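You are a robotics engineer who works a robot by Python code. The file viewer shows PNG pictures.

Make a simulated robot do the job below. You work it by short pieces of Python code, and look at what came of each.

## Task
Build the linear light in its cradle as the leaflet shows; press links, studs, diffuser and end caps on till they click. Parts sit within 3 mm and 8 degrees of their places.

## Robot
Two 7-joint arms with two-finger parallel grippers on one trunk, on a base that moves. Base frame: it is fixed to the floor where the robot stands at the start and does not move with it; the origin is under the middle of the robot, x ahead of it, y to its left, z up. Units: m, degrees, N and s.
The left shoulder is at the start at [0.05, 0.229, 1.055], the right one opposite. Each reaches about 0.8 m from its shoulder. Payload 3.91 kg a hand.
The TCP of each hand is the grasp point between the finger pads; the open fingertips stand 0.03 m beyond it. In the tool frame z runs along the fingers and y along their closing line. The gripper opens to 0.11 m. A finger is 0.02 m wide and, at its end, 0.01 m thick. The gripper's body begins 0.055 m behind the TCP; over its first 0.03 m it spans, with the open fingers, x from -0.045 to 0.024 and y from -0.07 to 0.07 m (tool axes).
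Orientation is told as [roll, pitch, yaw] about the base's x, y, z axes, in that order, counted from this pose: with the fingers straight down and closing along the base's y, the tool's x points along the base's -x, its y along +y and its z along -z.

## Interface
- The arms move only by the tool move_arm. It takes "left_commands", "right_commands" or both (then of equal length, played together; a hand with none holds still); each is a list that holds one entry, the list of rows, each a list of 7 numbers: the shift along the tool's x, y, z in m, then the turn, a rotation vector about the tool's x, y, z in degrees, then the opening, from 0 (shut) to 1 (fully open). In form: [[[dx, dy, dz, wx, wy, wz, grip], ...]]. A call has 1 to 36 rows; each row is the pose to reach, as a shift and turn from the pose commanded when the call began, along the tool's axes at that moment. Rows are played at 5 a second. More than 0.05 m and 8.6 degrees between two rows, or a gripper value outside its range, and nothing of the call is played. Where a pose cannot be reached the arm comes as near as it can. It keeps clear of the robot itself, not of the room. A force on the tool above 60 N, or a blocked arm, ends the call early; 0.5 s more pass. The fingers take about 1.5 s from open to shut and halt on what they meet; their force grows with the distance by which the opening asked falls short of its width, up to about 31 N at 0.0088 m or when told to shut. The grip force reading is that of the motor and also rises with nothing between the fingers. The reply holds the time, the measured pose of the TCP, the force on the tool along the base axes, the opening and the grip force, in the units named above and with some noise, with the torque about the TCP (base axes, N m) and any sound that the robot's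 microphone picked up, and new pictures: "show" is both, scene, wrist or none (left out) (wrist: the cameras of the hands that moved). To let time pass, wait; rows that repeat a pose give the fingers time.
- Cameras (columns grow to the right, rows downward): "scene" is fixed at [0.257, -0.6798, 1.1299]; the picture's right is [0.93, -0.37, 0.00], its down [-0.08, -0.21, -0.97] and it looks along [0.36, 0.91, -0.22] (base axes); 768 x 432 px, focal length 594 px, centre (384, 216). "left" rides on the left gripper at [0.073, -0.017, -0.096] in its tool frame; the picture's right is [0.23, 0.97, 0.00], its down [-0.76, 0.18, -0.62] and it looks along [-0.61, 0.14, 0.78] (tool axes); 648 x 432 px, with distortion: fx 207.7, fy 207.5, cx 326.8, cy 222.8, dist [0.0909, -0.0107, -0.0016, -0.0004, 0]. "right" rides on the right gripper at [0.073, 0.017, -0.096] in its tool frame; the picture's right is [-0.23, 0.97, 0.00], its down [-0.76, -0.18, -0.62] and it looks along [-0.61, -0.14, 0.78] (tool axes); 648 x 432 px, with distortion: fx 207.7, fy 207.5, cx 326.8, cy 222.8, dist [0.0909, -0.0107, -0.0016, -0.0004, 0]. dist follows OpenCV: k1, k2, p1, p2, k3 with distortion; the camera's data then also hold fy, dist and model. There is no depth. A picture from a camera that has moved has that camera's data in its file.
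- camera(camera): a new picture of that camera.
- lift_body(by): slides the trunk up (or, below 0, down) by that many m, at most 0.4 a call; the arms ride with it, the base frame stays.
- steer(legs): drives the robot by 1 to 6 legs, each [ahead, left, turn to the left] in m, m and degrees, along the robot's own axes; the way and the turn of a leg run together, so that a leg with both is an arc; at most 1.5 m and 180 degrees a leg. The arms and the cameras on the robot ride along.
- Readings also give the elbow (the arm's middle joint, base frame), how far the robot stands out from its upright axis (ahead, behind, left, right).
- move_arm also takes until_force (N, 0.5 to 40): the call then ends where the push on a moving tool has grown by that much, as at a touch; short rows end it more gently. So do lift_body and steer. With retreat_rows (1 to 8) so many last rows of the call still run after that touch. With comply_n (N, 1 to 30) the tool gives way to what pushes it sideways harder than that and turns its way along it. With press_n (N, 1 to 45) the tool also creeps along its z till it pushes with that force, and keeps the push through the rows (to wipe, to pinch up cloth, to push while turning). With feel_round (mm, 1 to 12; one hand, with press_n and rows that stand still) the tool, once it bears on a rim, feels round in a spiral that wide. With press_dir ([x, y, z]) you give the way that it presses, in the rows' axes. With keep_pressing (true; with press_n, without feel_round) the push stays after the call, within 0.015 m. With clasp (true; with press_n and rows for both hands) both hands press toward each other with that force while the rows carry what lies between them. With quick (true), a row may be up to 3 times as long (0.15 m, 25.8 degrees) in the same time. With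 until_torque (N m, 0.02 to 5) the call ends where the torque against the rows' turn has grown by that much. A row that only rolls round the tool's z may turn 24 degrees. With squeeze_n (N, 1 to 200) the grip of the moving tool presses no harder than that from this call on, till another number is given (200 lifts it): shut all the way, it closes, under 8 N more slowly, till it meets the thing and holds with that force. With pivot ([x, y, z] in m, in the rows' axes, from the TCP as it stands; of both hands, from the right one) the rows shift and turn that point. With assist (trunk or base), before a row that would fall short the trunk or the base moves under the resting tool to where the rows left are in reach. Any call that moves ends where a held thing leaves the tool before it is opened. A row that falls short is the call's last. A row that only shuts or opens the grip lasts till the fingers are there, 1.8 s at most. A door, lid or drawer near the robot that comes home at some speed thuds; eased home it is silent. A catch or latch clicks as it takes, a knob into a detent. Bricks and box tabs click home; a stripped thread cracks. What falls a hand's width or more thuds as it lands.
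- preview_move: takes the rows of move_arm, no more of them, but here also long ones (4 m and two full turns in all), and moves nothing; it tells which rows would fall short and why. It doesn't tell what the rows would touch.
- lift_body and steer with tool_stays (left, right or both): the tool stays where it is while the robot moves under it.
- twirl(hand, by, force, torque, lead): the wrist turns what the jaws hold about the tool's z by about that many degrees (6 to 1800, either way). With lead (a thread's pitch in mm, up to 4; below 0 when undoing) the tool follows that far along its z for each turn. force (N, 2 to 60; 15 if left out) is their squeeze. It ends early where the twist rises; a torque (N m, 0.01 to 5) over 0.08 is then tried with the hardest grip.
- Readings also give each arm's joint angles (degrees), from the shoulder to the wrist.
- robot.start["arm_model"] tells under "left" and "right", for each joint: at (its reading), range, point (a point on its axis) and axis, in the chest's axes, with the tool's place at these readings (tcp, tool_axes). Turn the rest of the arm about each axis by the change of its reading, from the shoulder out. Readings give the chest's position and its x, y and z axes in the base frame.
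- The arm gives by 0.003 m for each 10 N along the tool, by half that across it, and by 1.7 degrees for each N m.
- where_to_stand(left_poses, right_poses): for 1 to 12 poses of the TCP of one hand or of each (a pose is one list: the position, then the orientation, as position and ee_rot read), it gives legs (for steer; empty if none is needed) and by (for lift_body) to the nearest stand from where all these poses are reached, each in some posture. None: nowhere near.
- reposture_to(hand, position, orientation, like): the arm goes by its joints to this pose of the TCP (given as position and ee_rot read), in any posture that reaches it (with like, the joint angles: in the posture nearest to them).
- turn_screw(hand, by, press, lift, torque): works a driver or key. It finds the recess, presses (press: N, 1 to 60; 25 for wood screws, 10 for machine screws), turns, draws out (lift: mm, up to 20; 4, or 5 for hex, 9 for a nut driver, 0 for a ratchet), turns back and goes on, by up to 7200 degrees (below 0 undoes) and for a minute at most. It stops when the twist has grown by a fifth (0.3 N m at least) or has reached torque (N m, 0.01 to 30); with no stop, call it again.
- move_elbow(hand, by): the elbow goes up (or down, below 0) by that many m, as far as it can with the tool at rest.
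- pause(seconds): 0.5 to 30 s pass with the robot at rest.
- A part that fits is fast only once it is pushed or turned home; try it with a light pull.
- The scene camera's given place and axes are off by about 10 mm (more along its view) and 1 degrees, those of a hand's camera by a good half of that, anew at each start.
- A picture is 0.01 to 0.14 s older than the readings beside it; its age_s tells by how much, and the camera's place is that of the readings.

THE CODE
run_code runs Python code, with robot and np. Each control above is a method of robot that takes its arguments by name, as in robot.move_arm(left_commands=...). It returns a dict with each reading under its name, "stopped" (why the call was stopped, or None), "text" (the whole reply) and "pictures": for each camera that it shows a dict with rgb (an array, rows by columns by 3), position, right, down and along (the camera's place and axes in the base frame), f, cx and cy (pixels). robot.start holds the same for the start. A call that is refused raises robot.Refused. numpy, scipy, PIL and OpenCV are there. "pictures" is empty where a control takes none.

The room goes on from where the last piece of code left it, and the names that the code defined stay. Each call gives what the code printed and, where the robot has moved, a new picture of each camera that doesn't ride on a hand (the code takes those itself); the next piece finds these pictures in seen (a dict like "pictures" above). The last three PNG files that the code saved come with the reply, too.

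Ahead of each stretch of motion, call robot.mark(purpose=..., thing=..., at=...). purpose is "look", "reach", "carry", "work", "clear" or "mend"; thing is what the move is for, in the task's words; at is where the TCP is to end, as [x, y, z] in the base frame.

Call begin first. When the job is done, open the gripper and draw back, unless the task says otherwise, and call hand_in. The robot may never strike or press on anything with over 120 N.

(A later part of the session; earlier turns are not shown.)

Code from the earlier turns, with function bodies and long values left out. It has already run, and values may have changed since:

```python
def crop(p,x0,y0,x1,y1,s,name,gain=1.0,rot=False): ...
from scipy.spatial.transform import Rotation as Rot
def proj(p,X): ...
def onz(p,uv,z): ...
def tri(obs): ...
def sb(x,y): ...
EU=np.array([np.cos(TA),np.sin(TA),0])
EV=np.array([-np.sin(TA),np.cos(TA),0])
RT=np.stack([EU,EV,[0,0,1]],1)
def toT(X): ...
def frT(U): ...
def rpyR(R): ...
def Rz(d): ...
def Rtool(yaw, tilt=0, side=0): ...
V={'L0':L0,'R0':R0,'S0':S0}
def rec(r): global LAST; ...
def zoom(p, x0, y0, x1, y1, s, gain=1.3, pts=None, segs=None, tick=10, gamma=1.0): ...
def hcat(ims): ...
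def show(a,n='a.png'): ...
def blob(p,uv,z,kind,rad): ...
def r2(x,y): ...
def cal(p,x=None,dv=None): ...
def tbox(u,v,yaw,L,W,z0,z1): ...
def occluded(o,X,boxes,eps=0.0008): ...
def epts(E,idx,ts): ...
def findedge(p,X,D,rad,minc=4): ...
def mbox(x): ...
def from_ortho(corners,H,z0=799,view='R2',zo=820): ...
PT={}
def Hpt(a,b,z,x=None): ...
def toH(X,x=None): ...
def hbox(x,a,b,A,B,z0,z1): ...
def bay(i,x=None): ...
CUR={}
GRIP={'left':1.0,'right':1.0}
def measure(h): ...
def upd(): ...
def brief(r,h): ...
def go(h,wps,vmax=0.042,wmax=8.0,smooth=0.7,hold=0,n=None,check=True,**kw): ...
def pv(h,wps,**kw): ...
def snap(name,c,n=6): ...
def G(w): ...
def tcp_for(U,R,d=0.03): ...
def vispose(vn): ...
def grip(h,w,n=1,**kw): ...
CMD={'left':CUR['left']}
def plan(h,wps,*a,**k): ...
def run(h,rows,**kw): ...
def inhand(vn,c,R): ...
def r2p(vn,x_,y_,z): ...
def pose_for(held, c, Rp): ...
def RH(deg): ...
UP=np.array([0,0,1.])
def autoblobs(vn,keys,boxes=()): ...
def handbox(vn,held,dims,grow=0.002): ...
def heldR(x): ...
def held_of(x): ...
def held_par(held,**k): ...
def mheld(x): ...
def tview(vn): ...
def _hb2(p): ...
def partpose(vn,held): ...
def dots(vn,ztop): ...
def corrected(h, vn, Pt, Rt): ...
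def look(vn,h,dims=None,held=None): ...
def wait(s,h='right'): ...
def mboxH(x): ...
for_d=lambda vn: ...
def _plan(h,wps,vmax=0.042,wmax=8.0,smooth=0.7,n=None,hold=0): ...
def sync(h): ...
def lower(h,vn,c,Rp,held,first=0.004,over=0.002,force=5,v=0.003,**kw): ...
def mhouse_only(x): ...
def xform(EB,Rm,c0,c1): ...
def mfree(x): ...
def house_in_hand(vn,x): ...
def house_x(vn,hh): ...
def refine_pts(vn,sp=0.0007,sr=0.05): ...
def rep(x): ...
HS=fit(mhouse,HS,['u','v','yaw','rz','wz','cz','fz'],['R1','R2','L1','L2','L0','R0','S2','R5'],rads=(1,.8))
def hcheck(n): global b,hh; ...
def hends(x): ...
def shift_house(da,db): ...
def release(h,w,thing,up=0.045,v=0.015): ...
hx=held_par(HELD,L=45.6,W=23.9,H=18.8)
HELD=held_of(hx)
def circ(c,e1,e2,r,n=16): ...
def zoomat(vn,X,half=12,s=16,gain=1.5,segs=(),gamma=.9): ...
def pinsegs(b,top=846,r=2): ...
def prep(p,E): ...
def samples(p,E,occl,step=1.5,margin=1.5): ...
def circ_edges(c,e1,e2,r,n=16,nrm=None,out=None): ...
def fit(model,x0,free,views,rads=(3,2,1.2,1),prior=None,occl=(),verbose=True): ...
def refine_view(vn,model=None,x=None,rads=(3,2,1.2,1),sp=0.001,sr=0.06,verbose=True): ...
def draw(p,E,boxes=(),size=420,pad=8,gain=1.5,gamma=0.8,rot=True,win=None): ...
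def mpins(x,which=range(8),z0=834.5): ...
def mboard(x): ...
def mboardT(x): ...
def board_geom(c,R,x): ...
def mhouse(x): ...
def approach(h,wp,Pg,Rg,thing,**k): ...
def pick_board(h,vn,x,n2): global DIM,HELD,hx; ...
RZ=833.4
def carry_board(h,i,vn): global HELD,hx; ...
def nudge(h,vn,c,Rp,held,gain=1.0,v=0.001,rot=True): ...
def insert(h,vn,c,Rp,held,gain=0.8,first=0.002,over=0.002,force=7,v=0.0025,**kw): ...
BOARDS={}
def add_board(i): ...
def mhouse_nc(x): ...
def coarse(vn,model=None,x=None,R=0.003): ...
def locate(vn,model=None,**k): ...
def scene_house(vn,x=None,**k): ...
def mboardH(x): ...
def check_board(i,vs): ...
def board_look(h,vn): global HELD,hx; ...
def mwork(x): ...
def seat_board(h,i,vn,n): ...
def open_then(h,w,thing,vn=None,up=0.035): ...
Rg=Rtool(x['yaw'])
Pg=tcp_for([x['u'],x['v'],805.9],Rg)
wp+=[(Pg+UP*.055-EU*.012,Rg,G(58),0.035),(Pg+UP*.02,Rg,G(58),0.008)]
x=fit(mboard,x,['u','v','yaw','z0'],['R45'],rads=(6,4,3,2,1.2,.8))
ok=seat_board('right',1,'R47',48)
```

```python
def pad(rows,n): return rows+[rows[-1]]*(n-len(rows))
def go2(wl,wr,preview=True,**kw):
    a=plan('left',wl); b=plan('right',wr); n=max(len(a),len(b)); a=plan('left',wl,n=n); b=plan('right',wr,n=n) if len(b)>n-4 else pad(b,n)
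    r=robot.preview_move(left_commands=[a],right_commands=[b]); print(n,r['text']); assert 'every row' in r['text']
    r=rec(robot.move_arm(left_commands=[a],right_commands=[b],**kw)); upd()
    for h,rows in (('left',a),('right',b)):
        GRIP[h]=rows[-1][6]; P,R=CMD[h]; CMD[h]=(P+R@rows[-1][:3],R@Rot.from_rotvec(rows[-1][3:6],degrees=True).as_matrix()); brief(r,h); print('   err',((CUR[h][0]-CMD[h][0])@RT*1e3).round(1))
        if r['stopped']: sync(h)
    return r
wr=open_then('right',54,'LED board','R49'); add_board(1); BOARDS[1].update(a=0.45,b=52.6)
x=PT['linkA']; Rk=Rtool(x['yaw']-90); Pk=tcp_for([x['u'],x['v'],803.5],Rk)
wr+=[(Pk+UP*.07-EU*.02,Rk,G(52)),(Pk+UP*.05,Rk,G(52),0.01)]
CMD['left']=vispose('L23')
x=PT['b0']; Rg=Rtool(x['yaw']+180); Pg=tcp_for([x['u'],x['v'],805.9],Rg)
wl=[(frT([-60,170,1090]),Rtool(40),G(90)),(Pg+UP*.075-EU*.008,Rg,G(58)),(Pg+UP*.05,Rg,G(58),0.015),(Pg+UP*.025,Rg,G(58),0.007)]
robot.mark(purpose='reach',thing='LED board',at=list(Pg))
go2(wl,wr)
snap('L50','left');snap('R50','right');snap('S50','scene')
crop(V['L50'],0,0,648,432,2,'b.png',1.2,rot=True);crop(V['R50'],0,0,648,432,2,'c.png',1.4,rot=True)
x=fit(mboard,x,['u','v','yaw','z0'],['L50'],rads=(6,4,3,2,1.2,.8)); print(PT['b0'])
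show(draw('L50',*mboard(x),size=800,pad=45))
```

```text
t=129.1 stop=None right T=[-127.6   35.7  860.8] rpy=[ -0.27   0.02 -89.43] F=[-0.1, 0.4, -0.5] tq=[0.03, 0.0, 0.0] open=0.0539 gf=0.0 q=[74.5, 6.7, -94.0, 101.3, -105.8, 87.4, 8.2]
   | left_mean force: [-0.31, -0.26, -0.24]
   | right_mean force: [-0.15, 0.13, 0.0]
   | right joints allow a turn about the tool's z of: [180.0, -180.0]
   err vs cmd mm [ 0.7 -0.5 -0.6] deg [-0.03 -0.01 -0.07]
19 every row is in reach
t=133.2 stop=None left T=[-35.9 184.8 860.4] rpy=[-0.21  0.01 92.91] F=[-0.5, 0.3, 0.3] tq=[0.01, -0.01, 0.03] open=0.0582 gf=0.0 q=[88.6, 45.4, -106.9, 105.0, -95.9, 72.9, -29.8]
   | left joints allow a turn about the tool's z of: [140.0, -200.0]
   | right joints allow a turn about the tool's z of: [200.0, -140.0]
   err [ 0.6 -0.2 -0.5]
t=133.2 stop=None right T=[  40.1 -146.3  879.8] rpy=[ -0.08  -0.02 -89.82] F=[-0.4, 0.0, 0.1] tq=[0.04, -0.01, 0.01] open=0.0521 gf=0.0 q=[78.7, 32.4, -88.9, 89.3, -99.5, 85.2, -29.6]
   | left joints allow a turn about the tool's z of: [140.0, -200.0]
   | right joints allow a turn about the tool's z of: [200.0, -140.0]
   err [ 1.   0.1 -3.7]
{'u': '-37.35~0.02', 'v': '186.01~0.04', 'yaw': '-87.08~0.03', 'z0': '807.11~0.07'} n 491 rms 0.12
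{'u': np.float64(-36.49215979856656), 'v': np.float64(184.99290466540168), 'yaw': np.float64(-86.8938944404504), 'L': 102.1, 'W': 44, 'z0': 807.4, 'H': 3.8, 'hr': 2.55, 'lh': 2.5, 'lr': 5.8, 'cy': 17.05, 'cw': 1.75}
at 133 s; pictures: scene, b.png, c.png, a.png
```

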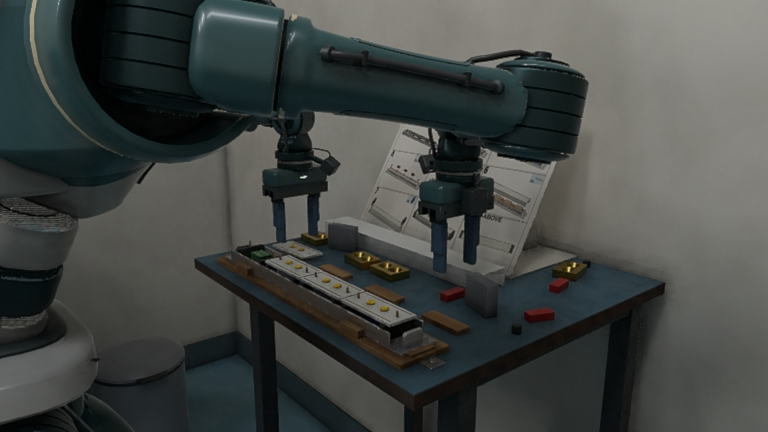

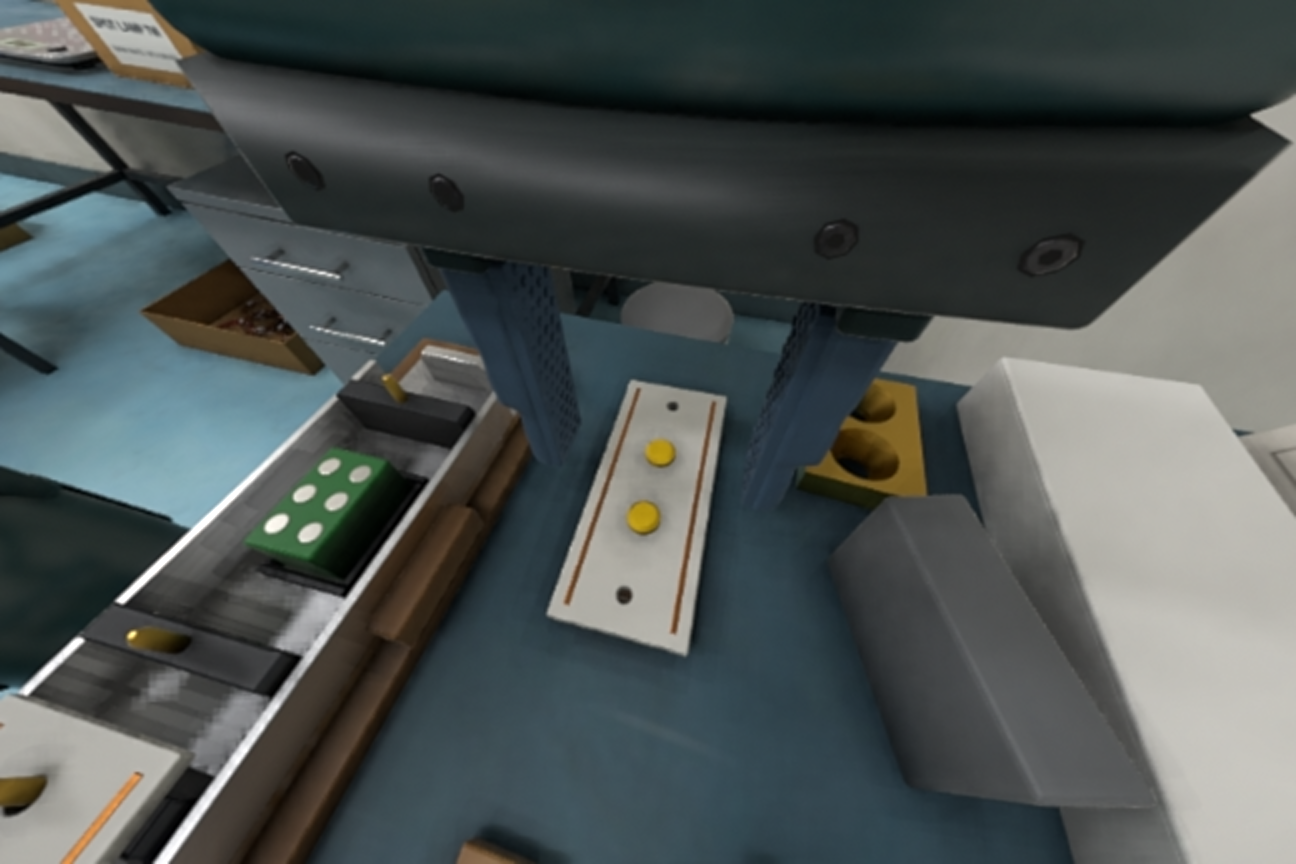

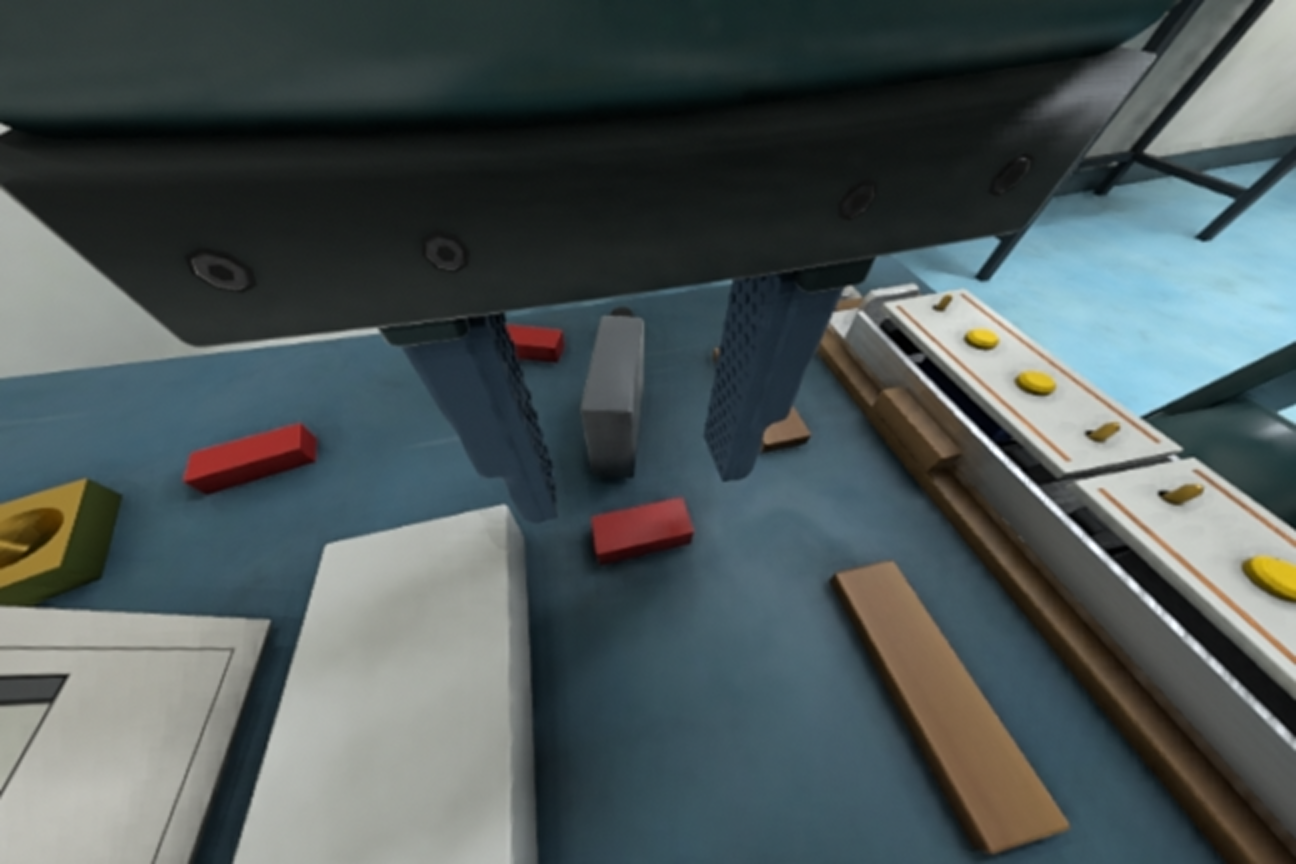

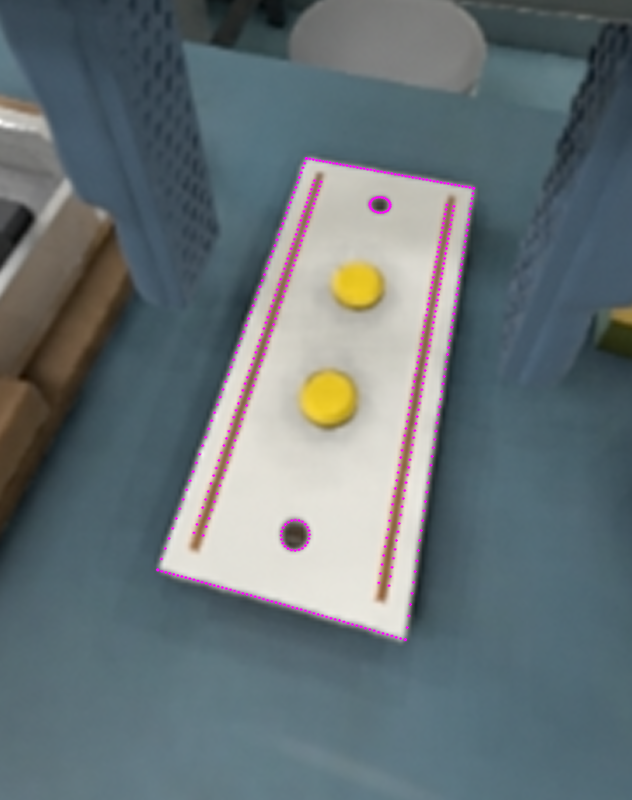

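```python
locate('L50',mwork); 
p=cal('L50'); dd=np.array([blob(p,q,0.831,'white',0.0045) for q in proj(p,np.array([Hpt(b,157.5-a,831) for b in (-5.5,5.5) for a in (-10,0,10)]))]); print('terminal',toH(onz(p,dd,0.831)).mean(0))
x=fit(mboard,x,['u','v','yaw','z0'],['L50'],rads=(3,2,1.2,.8))
pick_board('left','L50',x,'L51')
carry_board('left',0,'L52')
show(hcat([draw('L52',*mwork(HS),size=900,win=(170,0,450,290)),draw(tview('L52'),*mboardT(hx),size=900,pad=15)]),'b.png')
```

```text
L50 dv mm [ 1.51 -1.28  0.65] deg [-0.035  0.02   0.101] sd [0.13 0.2  0.16] n 384
terminal [ -0.5595 158.0582 831.    ]
{'u': '-36.03~0.02', 'v': '184.62~0.04', 'yaw': '-86.99~0.03', 'z0': '807.70~0.07'} n 491 rms 0.12
t=135.0 stop=None left T=[-36.  186.  836.2] rpy=[ 0.21 -0.28 92.88] F=[0.8, 0.6, 0.3] tq=[0.01, -0.01, 0.01] open=0.0547 gf=0.0 q=[85.8, 44.6, -107.9, 103.1, -97.9, 70.9, -30.2]
   | left joints allow a turn about the tool's z of: [140.0, -200.0]
   err vs cmd mm [ 1.3 -0.2  0.1] deg [ 0.23 -0.02 -0.22]
t=136.0 stop=None left T=[-36.  186.1 836.2] rpy=[ 0.21 -0.29 92.88] F=[0.5, 0.4, -0.2] tq=[-0.04, 0.01, 0.02] open=0.0432 gf=19.2 q=[85.9, 44.6, -107.9, 103.1, -97.9, 70.9, -30.2]
   | left_mean force: [0.03, -0.09, -0.16]
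   | right_mean force: [-0.1, -0.13, 0.2]
   | left joints allow a turn about the tool's z of: [140.0, -200.0]
   err vs cmd mm [ 1.4 -0.2  0.1] deg [ 0.24 -0.02 -0.22]
{'u': '-36.83~0.01', 'v': '184.48~0.03', 'yaw': '-87.22~0.02', 'z0': '806.64~0.05'} n 474 rms 0.12
{'x': np.float64(0.87), 'y': np.float64(0.13), 'z': np.float64(28.98), 'rx': np.float64(0.21), 'ry': np.float64(0.28), 'rz': np.float64(0.1)}
13 every row is in reach
t=138.9 stop=None left T=[-128.9  142.1  877.4] rpy=[ 0.05 -0.15 90.98] F=[-0.1, -0.2, -0.1] tq=[-0.03, 0.02, 0.02] open=0.0428 gf=19.4 q=[89.1, 46.9, -107.1, 125.8, -101.0, 76.2, -12.1]
   | left joints allow a turn about the tool's z of: [160.0, -190.0]
   err vs cmd mm [ 1.1  0.1 -1.5] deg [-0.12 -0.17  0.13]
{'x': '1.32~0.03', 'y': '0.16~0.02', 'z': '29.07~0.08', 'rz': '0.15~0.03', 'ry': '-0.35~0.08'} n 505 rms 0.15
L52 dv mm [ 1.21 -0.07  1.92] deg [-0.038 -0.02   0.024] sd [0.18 0.18 0.12] n 228
holes [[1.29, 116.54, 849.6], [1.16, 196.54, 850.28]] rot [-0.21 -0.49 90.09]
at 139 s; pictures: scene, b.png
```

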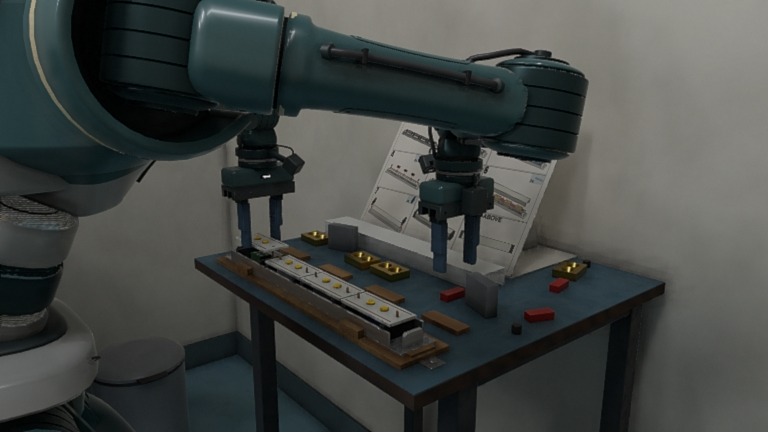

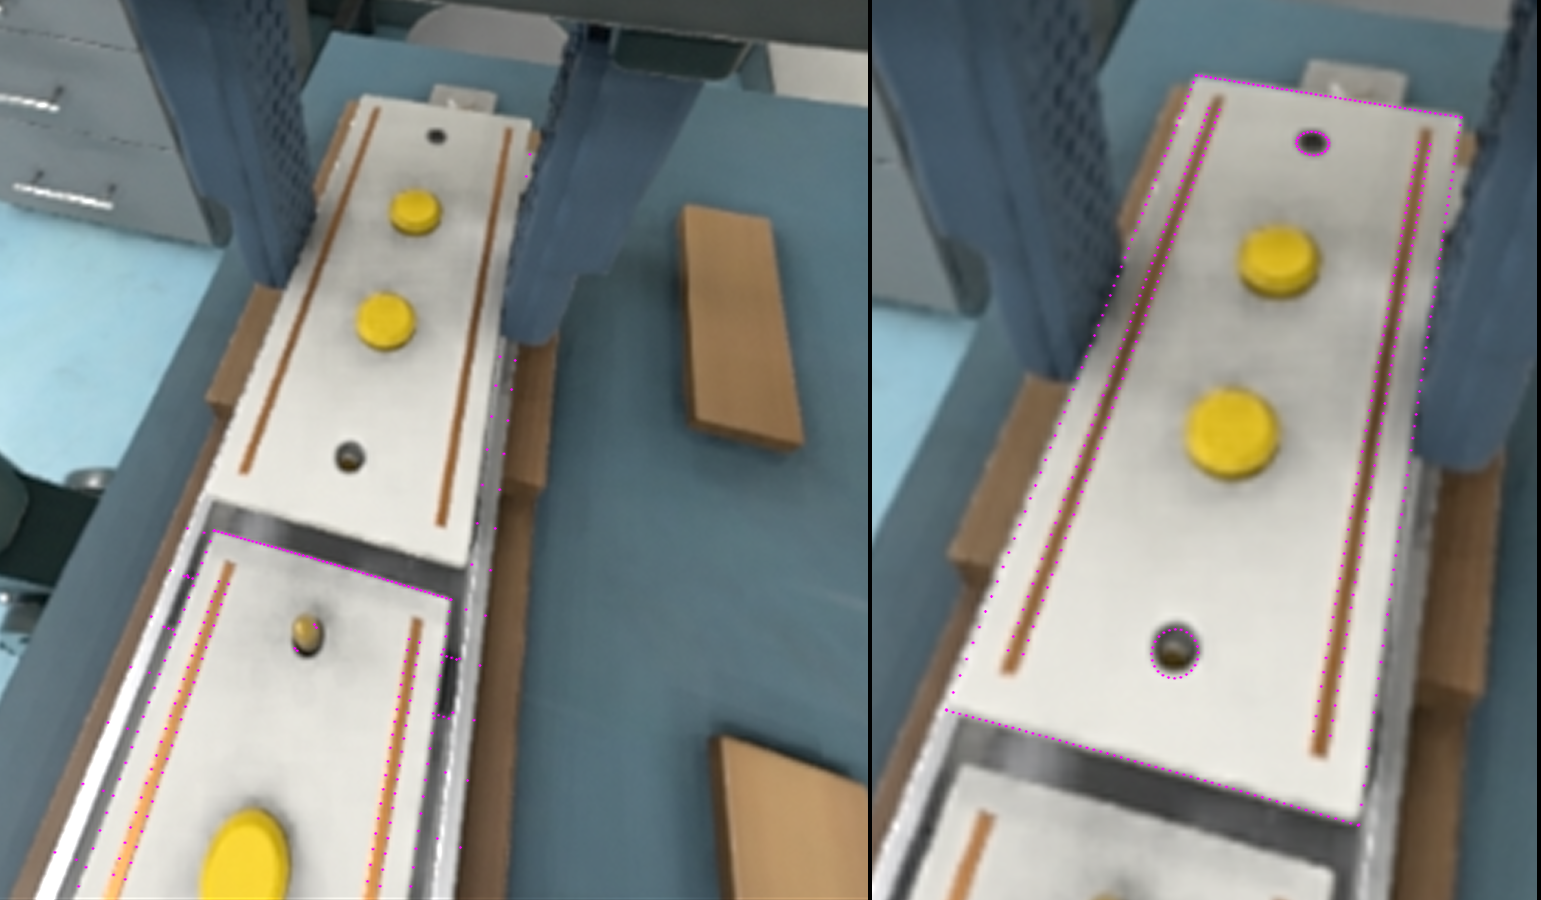

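```python
BOARDS[1].update(b=52.3)
locate('L52',mwork)
ok=seat_board('left',0,'L52',53); print(ok)
```

```text
L52 dv mm [ 1.22 -0.35  1.91] deg [-0.045 -0.015  0.029] sd [0.18 0.18 0.12] n 228
t=139.8 stop=None left T=[-130.6  143.6  875.5] rpy=[ 0.41  0.22 91.02] F=[-0.4, -0.8, 0.5] tq=[-0.01, 0.03, 0.02] open=0.0428 gf=20.0 q=[88.7, 47.4, -107.2, 125.7, -101.1, 75.7, -12.7]
   | left joints allow a turn about the tool's z of: [160.0, -190.0]
   err vs cmd mm [ 0.4  0.2 -0.9] deg [-0.09  0.02  0.25]
{'x': '1.30~0.03', 'y': '0.14~0.01', 'z': '28.99~0.07', 'rz': '0.14~0.03', 'ry': '-0.29~0.07'} n 505 rms 0.14
L53 dv mm [ 1.31 -1.71  1.49] deg [-0.036 -0.035 -0.042] sd [0.17 0.18 0.12] n 225
holes [[0.4, 117.41, 847.67], [0.28, 197.41, 847.69]] rot [ 0.17 -0.01 90.08]
t=142.2 stop=None left T=[-129.9  142.8  862.1] rpy=[ 0.26  0.04 91.  ] F=[-1.9, 0.7, 5.1] tq=[0.11, 0.07, 0.02] open=0.0428 gf=19.7 q=[88.5, 46.4, -109.4, 124.9, -102.5, 74.0, -12.1]
   | left joints allow a turn about the tool's z of: [160.0, -190.0]
   err vs cmd mm [ 1.4 -0.7  1.9] deg [ 0.11 -0.01  0.3 ]
{'x': '0.68~0.03', 'y': '0.15~0.01', 'z': '29.12~0.07', 'rz': '0.11~0.02', 'ry': '-0.23~0.07'} n 505 rms 0.12
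L54 dv mm [ 0.19 -0.15  0.75] deg [-0.023  0.004  0.003] sd [0.15 0.16 0.1 ] n 238
holes [[0.56, 117.83, 833.5], [0.37, 197.83, 833.71]] rot [ 0.03 -0.16 90.14]
True
at 142 s; pictures: scene, a.png
```

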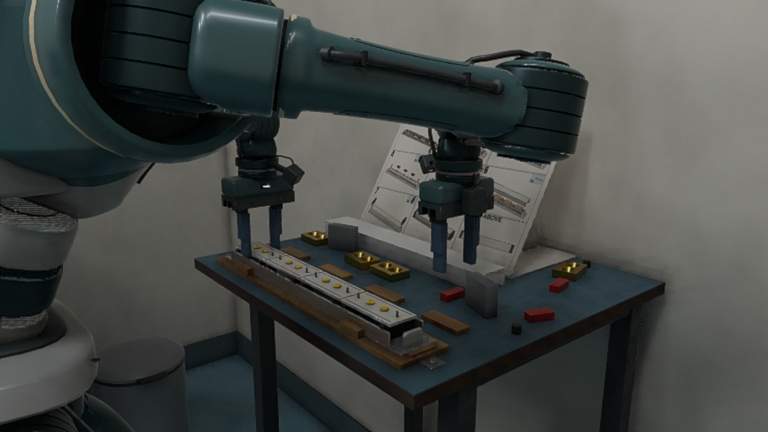

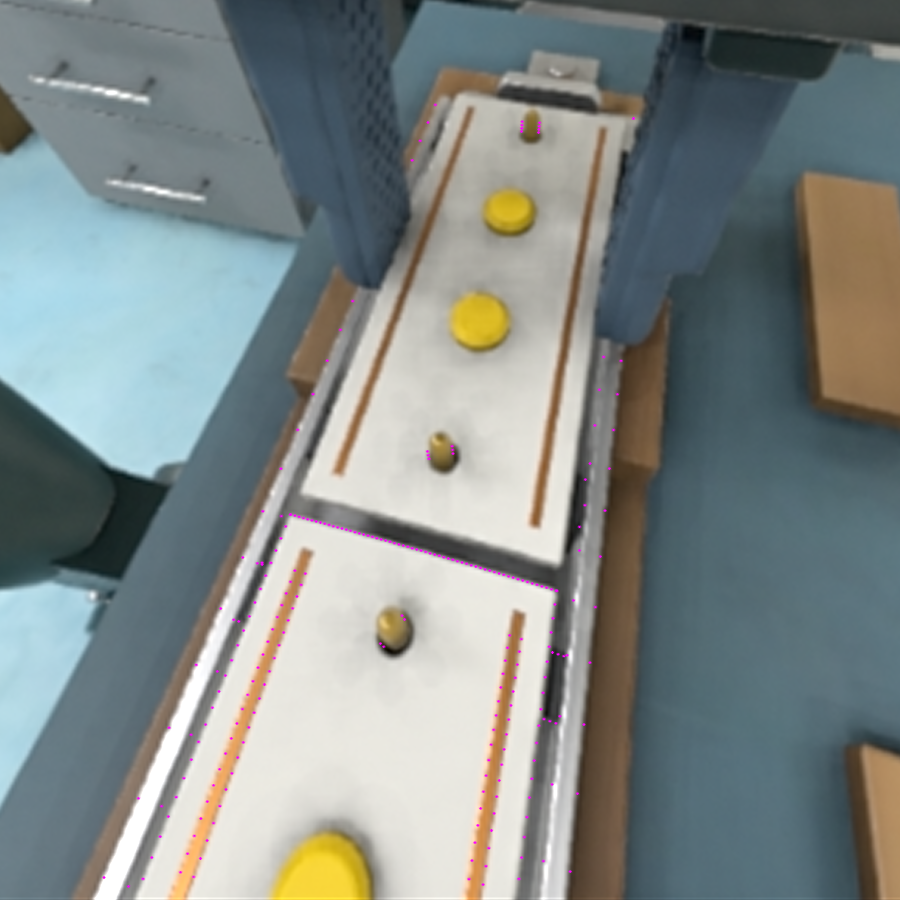

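```python
show(hcat([zoom(V['L1'],420,60,648,400,3,1.3),zoom(V['L2'],420,60,648,400,3,1.3)]))
def cyl_geom(c,R,r,H):
    E=circ_edges(c+R[:,2]*H,R[:,0],R[:,1],r,24,R[:,2],out=True)
    for e in circ_edges(c,R[:,0],R[:,1],r,24,-R[:,2],out=True): E.append(e)
    E+=[(c,c+R[:,2]*H,r,s,'cyl') for s in (1,-1)]
    return E,[]
def mstud(x): return cyl_geom(frT([x['u'],x['v'],x['z0']]),np.eye(3),x['r']/1000,x['H']/1000)
PT['studA']=dict(u=15,v=-275,z0=800.3,r=7,H=11); PT['studB']=dict(u=326,v=-187.5,z0=800.3,r=7,H=11)
print(toT(onz(cal('S2'),sb(906,497),0.811)),toT(onz(cal('R33'),r2(328,409),0.811)))
PT['studA'].update(u=19,v=-274)
PT['studA']=fit(mstud,PT['studA'],['u','v','r','H'],['R2','R16','R33','S2','R29'],rads=(5,3,2,1.2,1))
PT['studB']=fit(mstud,dict(PT['studB'],r=PT['studA']['r'],H=PT['studA']['H']),['u','v'],['R3'],rads=(4,3,2,1.2,1))
show(hcat([draw(v,*mstud(PT['studA']),size=280,gain=2.5) for v in ['R2','R16','R33','S2']]+[draw('R3',*mstud(PT['studB']),size=280,gain=2.5)]),'b.png')
```

```text
[  20.0625 -282.6938  811.    ] [  18.2528 -281.6911  811.    ]
{'u': '15.63~0.13', 'v': '-271.92~0.15', 'r': '5.25~0.08', 'H': '11.54~0.21'} n 208 rms 0.14
{'u': '327.21~0.19', 'v': '-187.09~0.12'} n 46 rms 0.15
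at 142 s; pictures: a.png, b.png
```

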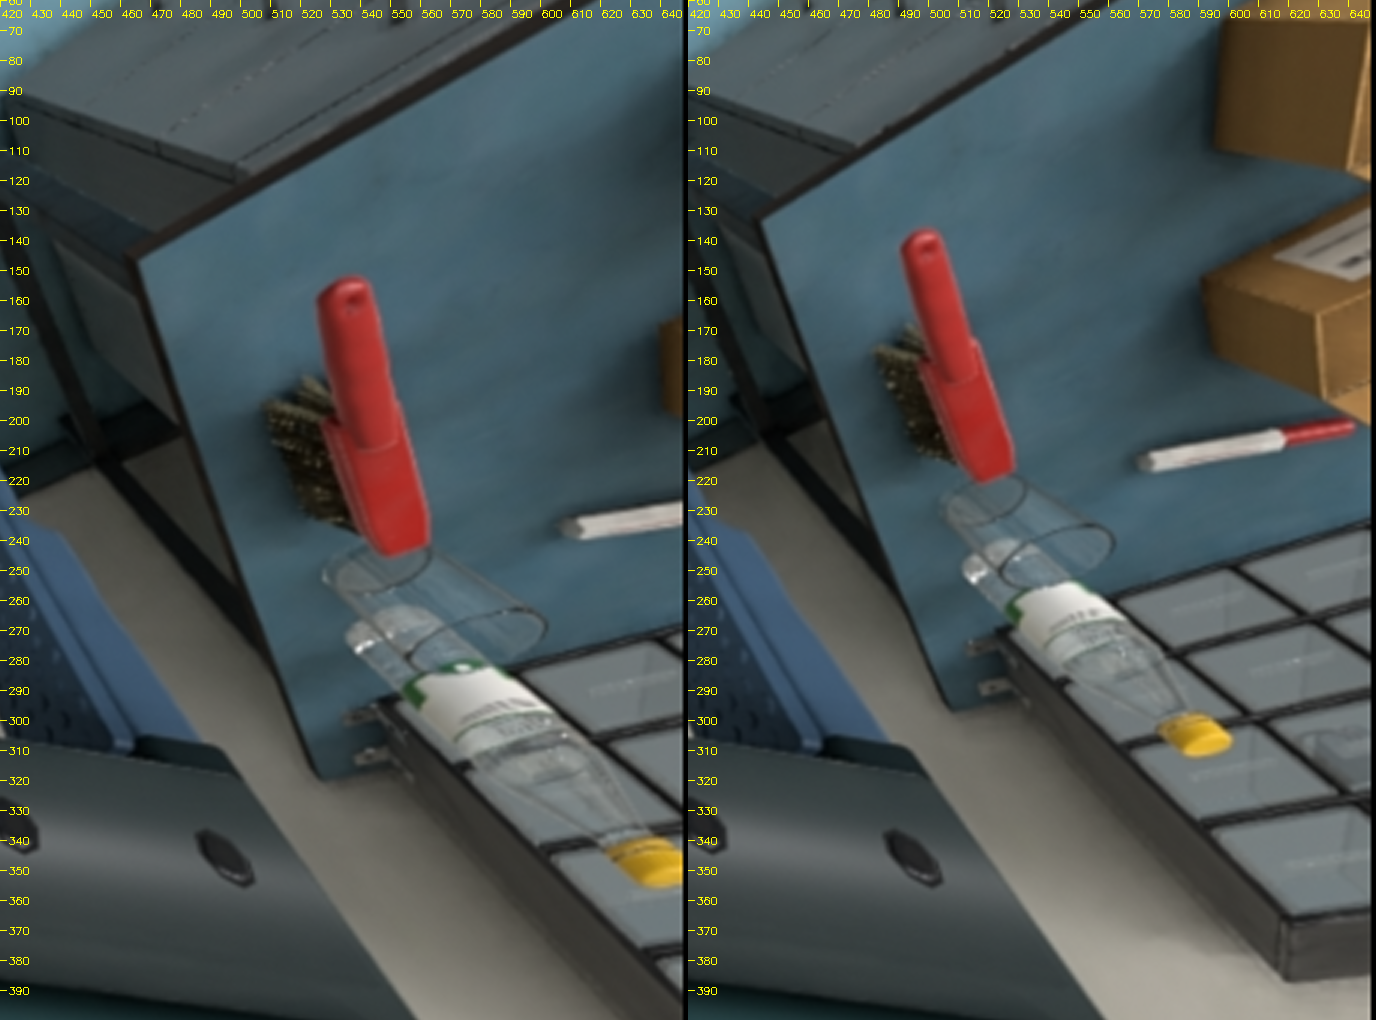

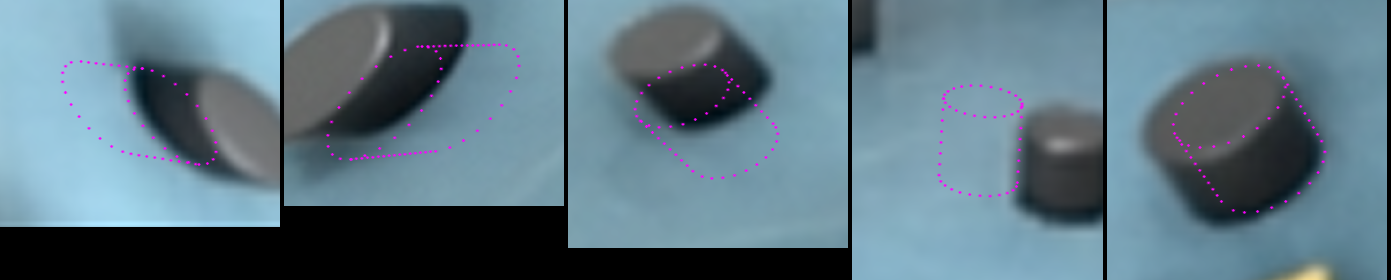

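```python
for nm,a,b_ in [('corner',(466,146),(445,134)),('brush',(537,160),(499,143)),('bottle top',(640,349),(590,305))]:
    X,e=tri([(cal('L1'),a),(cal('L2'),b_)]); print(nm,toT(X).round(0))
PT['studA']=fit(mstud,dict(u=19,v=-282,z0=800.3,r=6.5,H=11),['u','v','r','H'],['R2','R16','R33','S2'],rads=(3,2,1.2,1))
PT['studB']=fit(mstud,dict(PT['studA'],u=326,v=-187),['u','v'],['R3'],rads=(4,3,2,1.2,1))
show(hcat([draw(v,*mstud(PT['studA']),size=280,gain=2.5) for v in ['R2','R16','R33','S2']]+[draw('R3',*mstud(PT['studB']),size=280,gain=2.5)]),'b.png')
wl=open_then('left',54,'LED board','L54'); add_board(0); BOARDS[0].update(a=0.45,b=157.7)
wl+=[(frT([-90,250,975]),Rtool(90),G(54))]
LK=dict(L=39,W=16,H=11.3,z0=800.3)
for k in ('linkA','linkB','linkC'): PT[k].update(LK)
locate('R50',mwork)
x=fit(mbox,PT['linkA'],['u','v','yaw','z0'],['R50'],rads=(3,2,1.2,1),prior=dict(z0=.5)); print(PT['linkA'])
Rk=Rtool(x['yaw']-90); Pk=tcp_for([x['u'],x['v'],803.5],Rk)
Pt,Rt=corrected('right','R50',Pk+UP*.016,Rk)
robot.mark(purpose='reach',thing='link',at=list(Pk))
go2(wl,[(Pt,Rt,G(49),0.007)])
snap('R55','right'); snap('L55','left'); x=fit(mbox,x,['u','v','yaw','z0'],['R55'],rads=(4,3,2,1.2,1))
show(draw('R55',*mbox(x),size=800,pad=55)); crop(V['L55'],0,0,648,432,2,'c.png',1.2,rot=True)
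```

```text
corner [-441.  553.  735.]
brush [-494.  584.  832.]
bottle top [-523. 1032.  975.]
{'u': '20.31~0.06', 'v': '-282.87~0.07', 'r': '6.76~0.03', 'H': '10.74~0.10'} n 184 rms 0.2
{'u': '327.64~0.10', 'v': '-185.24~0.08'} n 46 rms 0.14
t=143.2 stop=None left T=[-129.8  142.7  862.1] rpy=[ 0.25  0.03 91.  ] F=[1.7, 0.5, 0.3] tq=[0.0, 0.02, 0.01] open=0.0539 gf=0.0 q=[88.5, 46.5, -109.4, 124.9, -102.6, 74.1, -12.1]
   | left_mean force: [-0.33, 0.1, 0.39]
   | right_mean force: [0.13, 0.23, 0.02]
   | left joints allow a turn about the tool's z of: [160.0, -190.0]
   err vs cmd mm [-0.3  0.5 -0.6] deg [ 0.04  0.   -0.  ]
R50 dv mm [1.37 0.31 0.28] deg [-0.083 -0.077 -0.069] sd [0.22 0.22 0.3 ] n 681
{'u': '39.88~0.08', 'v': '-146.46~0.15', 'yaw': '0.21~0.17', 'z0': '799.89~0.33'} n 122 rms 0.12
{'u': np.float64(39.081913227296205), 'v': np.float64(-146.35124602975276), 'yaw': np.float64(0.3052047159466006), 'L': 39, 'W': 16, 'z0': 800.3, 'H': 11.3}
7 every row is in reach
t=145.2 stop=None left T=[-92.1 253.1 973.7] rpy=[ 0.11  0.26 89.89] F=[0.1, 0.1, -0.2] tq=[0.01, -0.03, -0.03] open=0.0539 gf=0.2 q=[101.1, 64.9, -100.4, 119.9, -85.9, 87.2, -39.1]
   | left joints allow a turn about the tool's z of: [130.0, -210.0]
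   | right joints allow a turn about the tool's z of: [220.0, -140.0]
   err [-2.1  3.1 -1.3]
t=145.2 stop=None right T=[  36.7 -145.6  849.6] rpy=[ -0.13  -0.06 -89.85] F=[-0.9, 0.1, -0.2] tq=[-0.02, 0.0, -0.05] open=0.0494 gf=0.2 q=[75.9, 32.0, -90.2, 88.2, -101.7, 82.2, -29.6]
   | left joints allow a turn about the tool's z of: [130.0, -210.0]
   | right joints allow a turn about the tool's z of: [220.0, -140.0]
   err [-0.6  0.8 -3.1]
{'u': '38.63~0.08', 'v': '-146.49~0.21', 'yaw': '0.11~0.24', 'z0': '799.32~0.39'} n 142 rms 0.08
at 145 s; pictures: scene, b.png, a.png, c.png
```

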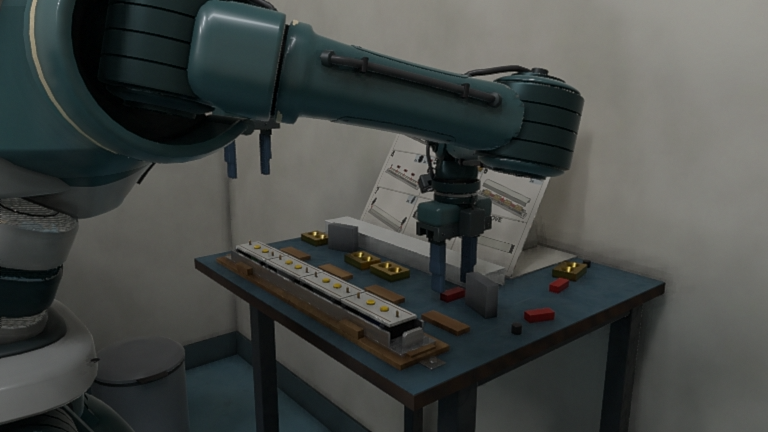

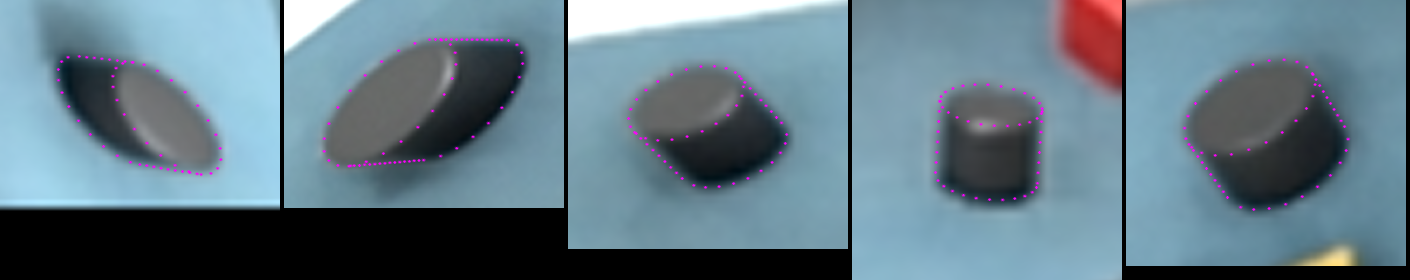

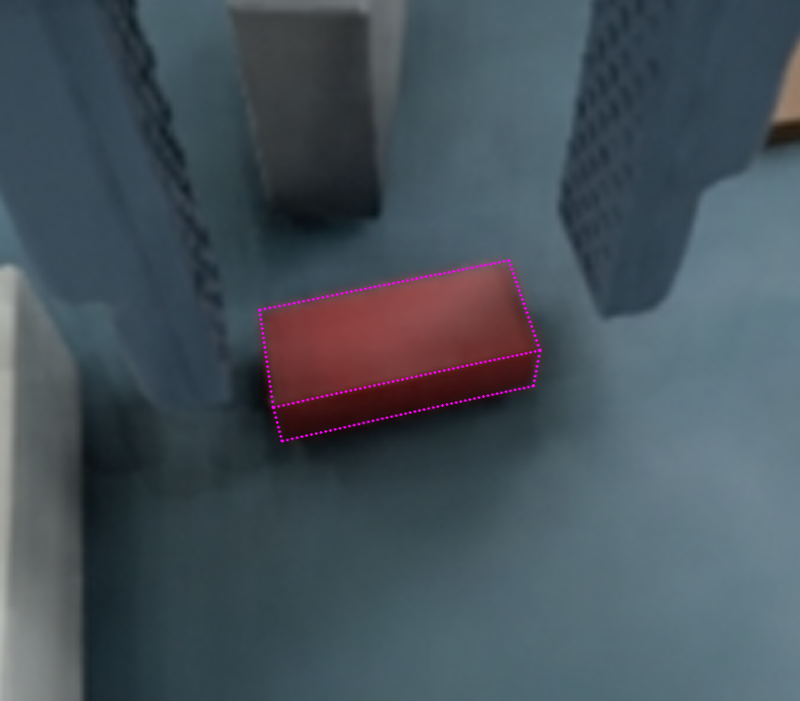

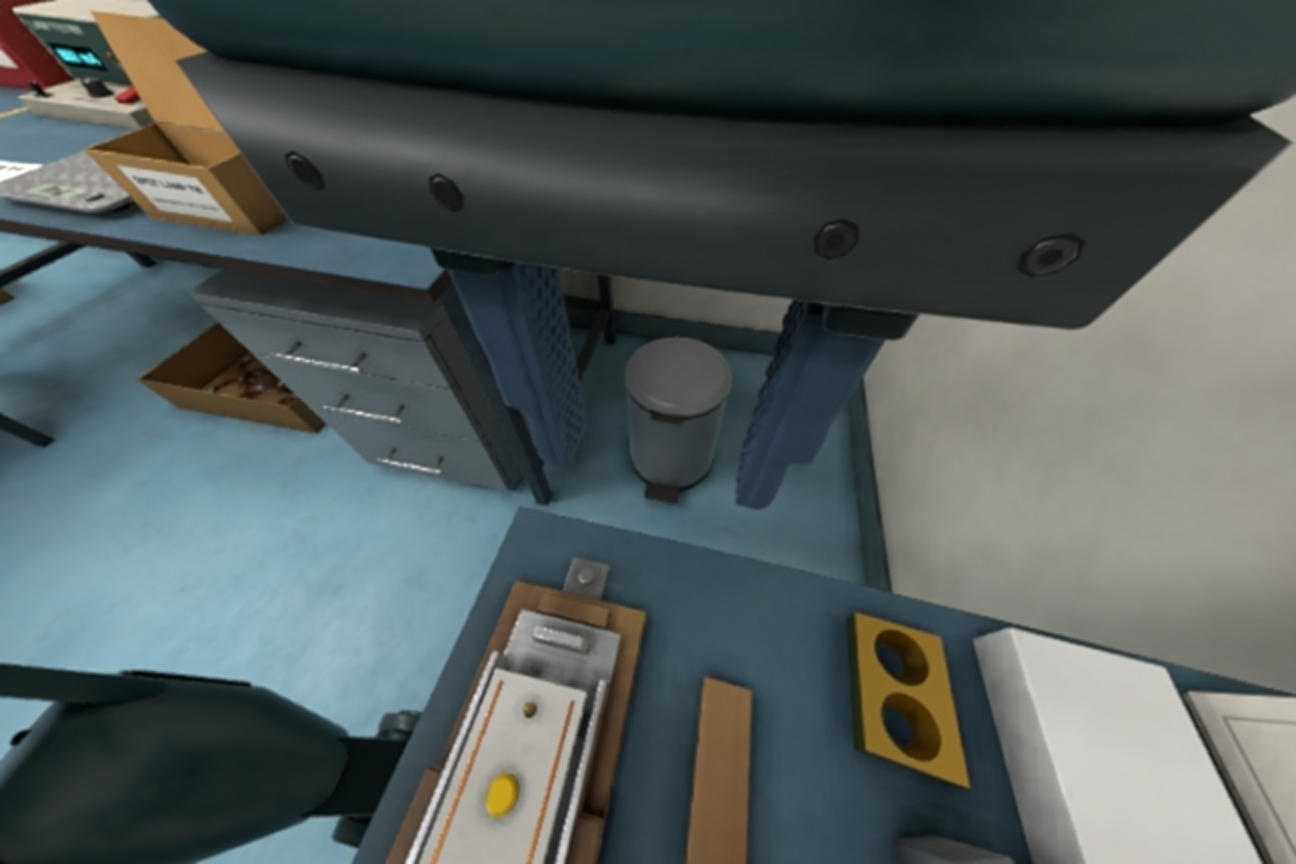

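```python
x=fit(mbox,dict(x,z0=799.8),['u','v','yaw'],['R55'],rads=(1.5,1))
Rk=Rtool(x['yaw']-90); Pk=tcp_for([x['u'],x['v'],x['z0']+3.5],Rk)
Pt,Rt=corrected('right','R55',Pk,Rk)
go('right',[(Pt,Rt,G(47))],vmax=0.006)
grip('right',0,squeeze_n=200)
snap('R56','right'); snap('S56','scene')
x2=fit(mbox,x,['u','v','yaw','z0'],['R56'],rads=(3,2,1.2,1))
HELD=inhand('R56',frT([x2['u'],x2['v'],x2['z0']]),Rz(17+x2['yaw'])); hx=held_par(HELD,L=39,W=16,H=11.3); print({k:round(hx[k],2) for k in ('x','y','z','rx','ry','rz')})
DIM=(39,16,11.5); assert abs(LAST['right_opening']-0.0375)<0.002
P,R=vispose('R56'); CMD['right']=(P+UP*(800.3-x2['z0'])/1000+EV*(PT['linkA']['v']-x2['v'])/1000,R)
BZ=837.5
Pp,Rp=pose_for(HELD,Hpt(0,-105,BZ),RH(90)); P0,_=CMD['right']; print(rpyR(Rz(-17)@Rp))
wp=[(P0+UP*.062,None,None,0.025),(Pp+UP*.034,Rp,None),(Pp+UP*.013,Rp,None,0.004)]
r=pv('right',wp); assert 'every row' in r['text']
robot.mark(purpose='carry',thing='link',at=list(Pp))
go('right',wp)
def part_look(h,vn,model=None,free=('x','y','z','rz'),prior=None):
    global HELD,hx
    snap(vn,h)
    hx=fit(model or mheld,hx,list(free),[tview(vn)],rads=(2,1.2,.8),prior=prior or dict(z=.5)); HELD=held_of(hx)
    V[vn]['occl']=[handbox(vn,HELD,DIM,0.004)]; locate(vn,mwork)
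    c,e=partpose(vn,HELD); print('part',c.round(2),e.round(2)); return c,e
part_look('right','R57'); snap('S57','scene')
show(draw('R57',*mwork(HS),size=1400,win=(60,20,600,300))); show(hcat([draw(tview('R57'),*mheld(hx),size=700,pad=25),zoom(V['S57'],310,250,400,330,8,2,gamma=.8)]),'b.png')
```

```text
{'u': '38.67~0.07', 'v': '-146.23~0.04', 'yaw': '0.09~0.25'} n 141 rms 0.09
t=146.5 stop=None right T=[  38.4 -145.4  833.9] rpy=[ -0.06  -0.05 -89.87] F=[-0.3, -0.5, -0.7] tq=[-0.04, 0.0, 0.02] open=0.0477 gf=0.0 q=[74.5, 31.3, -90.8, 86.8, -102.8, 80.7, -30.0]
   | right joints allow a turn about the tool's z of: [230.0, -140.0]
   err vs cmd mm [-0.4  1.2 -2.4] deg [-0.2   0.09 -0.14]
t=147.5 stop=None right T=[  38.3 -145.4  833.9] rpy=[ -0.05  -0.05 -89.86] F=[0.3, -0.4, -0.3] tq=[-0.01, 0.0, -0.02] open=0.0383 gf=31.0 q=[74.5, 31.3, -90.8, 86.8, -102.8, 80.7, -30.0]
   | left_mean force: [0.3, -0.32, -0.04]
   | right_mean force: [0.12, 0.1, 0.0]
   | right joints allow a turn about the tool's z of: [230.0, -140.0]
   err vs cmd mm [-0.5  1.3 -2.4] deg [-0.2   0.09 -0.13]
{'u': '38.62~0.81', 'v': '-147.09~0.43', 'yaw': '-0.29~0.33', 'z0': '798.88~0.66'} n 120 rms 0.08
{'x': np.float64(-1.1), 'y': np.float64(0.04), 'z': np.float64(34.93), 'rx': np.float64(-0.03), 'ry': np.float64(0.07), 'rz': np.float64(-89.55)}
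[ 0.07   -0.0264  1.2073]
21 every row is in reach
t=151.9 stop=None right T=[-127.1 -122.3  884.4] rpy=[0.08 0.24 1.18] F=[0.4, -0.5, -0.2] tq=[-0.01, 0.01, 0.0] open=0.0383 gf=30.4 q=[79.5, 37.6, -95.7, 125.3, -103.5, 85.0, -89.1]
   | right joints allow a turn about the tool's z of: [270.0, -80.0]
   err vs cmd mm [ 0.8 -1.  -1. ] deg [ 0.01  0.26 -0.02]
{'x': '-1.40~0.17', 'y': '-0.03~0.08', 'z': '35.56~0.29', 'rz': '-89.78~0.24'} n 153 rms 0.13
R57 dv mm [-2.94 -1.09  1.05] deg [-0.057  0.022 -0.005] sd [0.14 0.11 0.09] n 1110
part [  -0.2  -106.68  850.01] [ 0.3   0.   90.19]
at 152 s; pictures: scene, a.png, b.png
```

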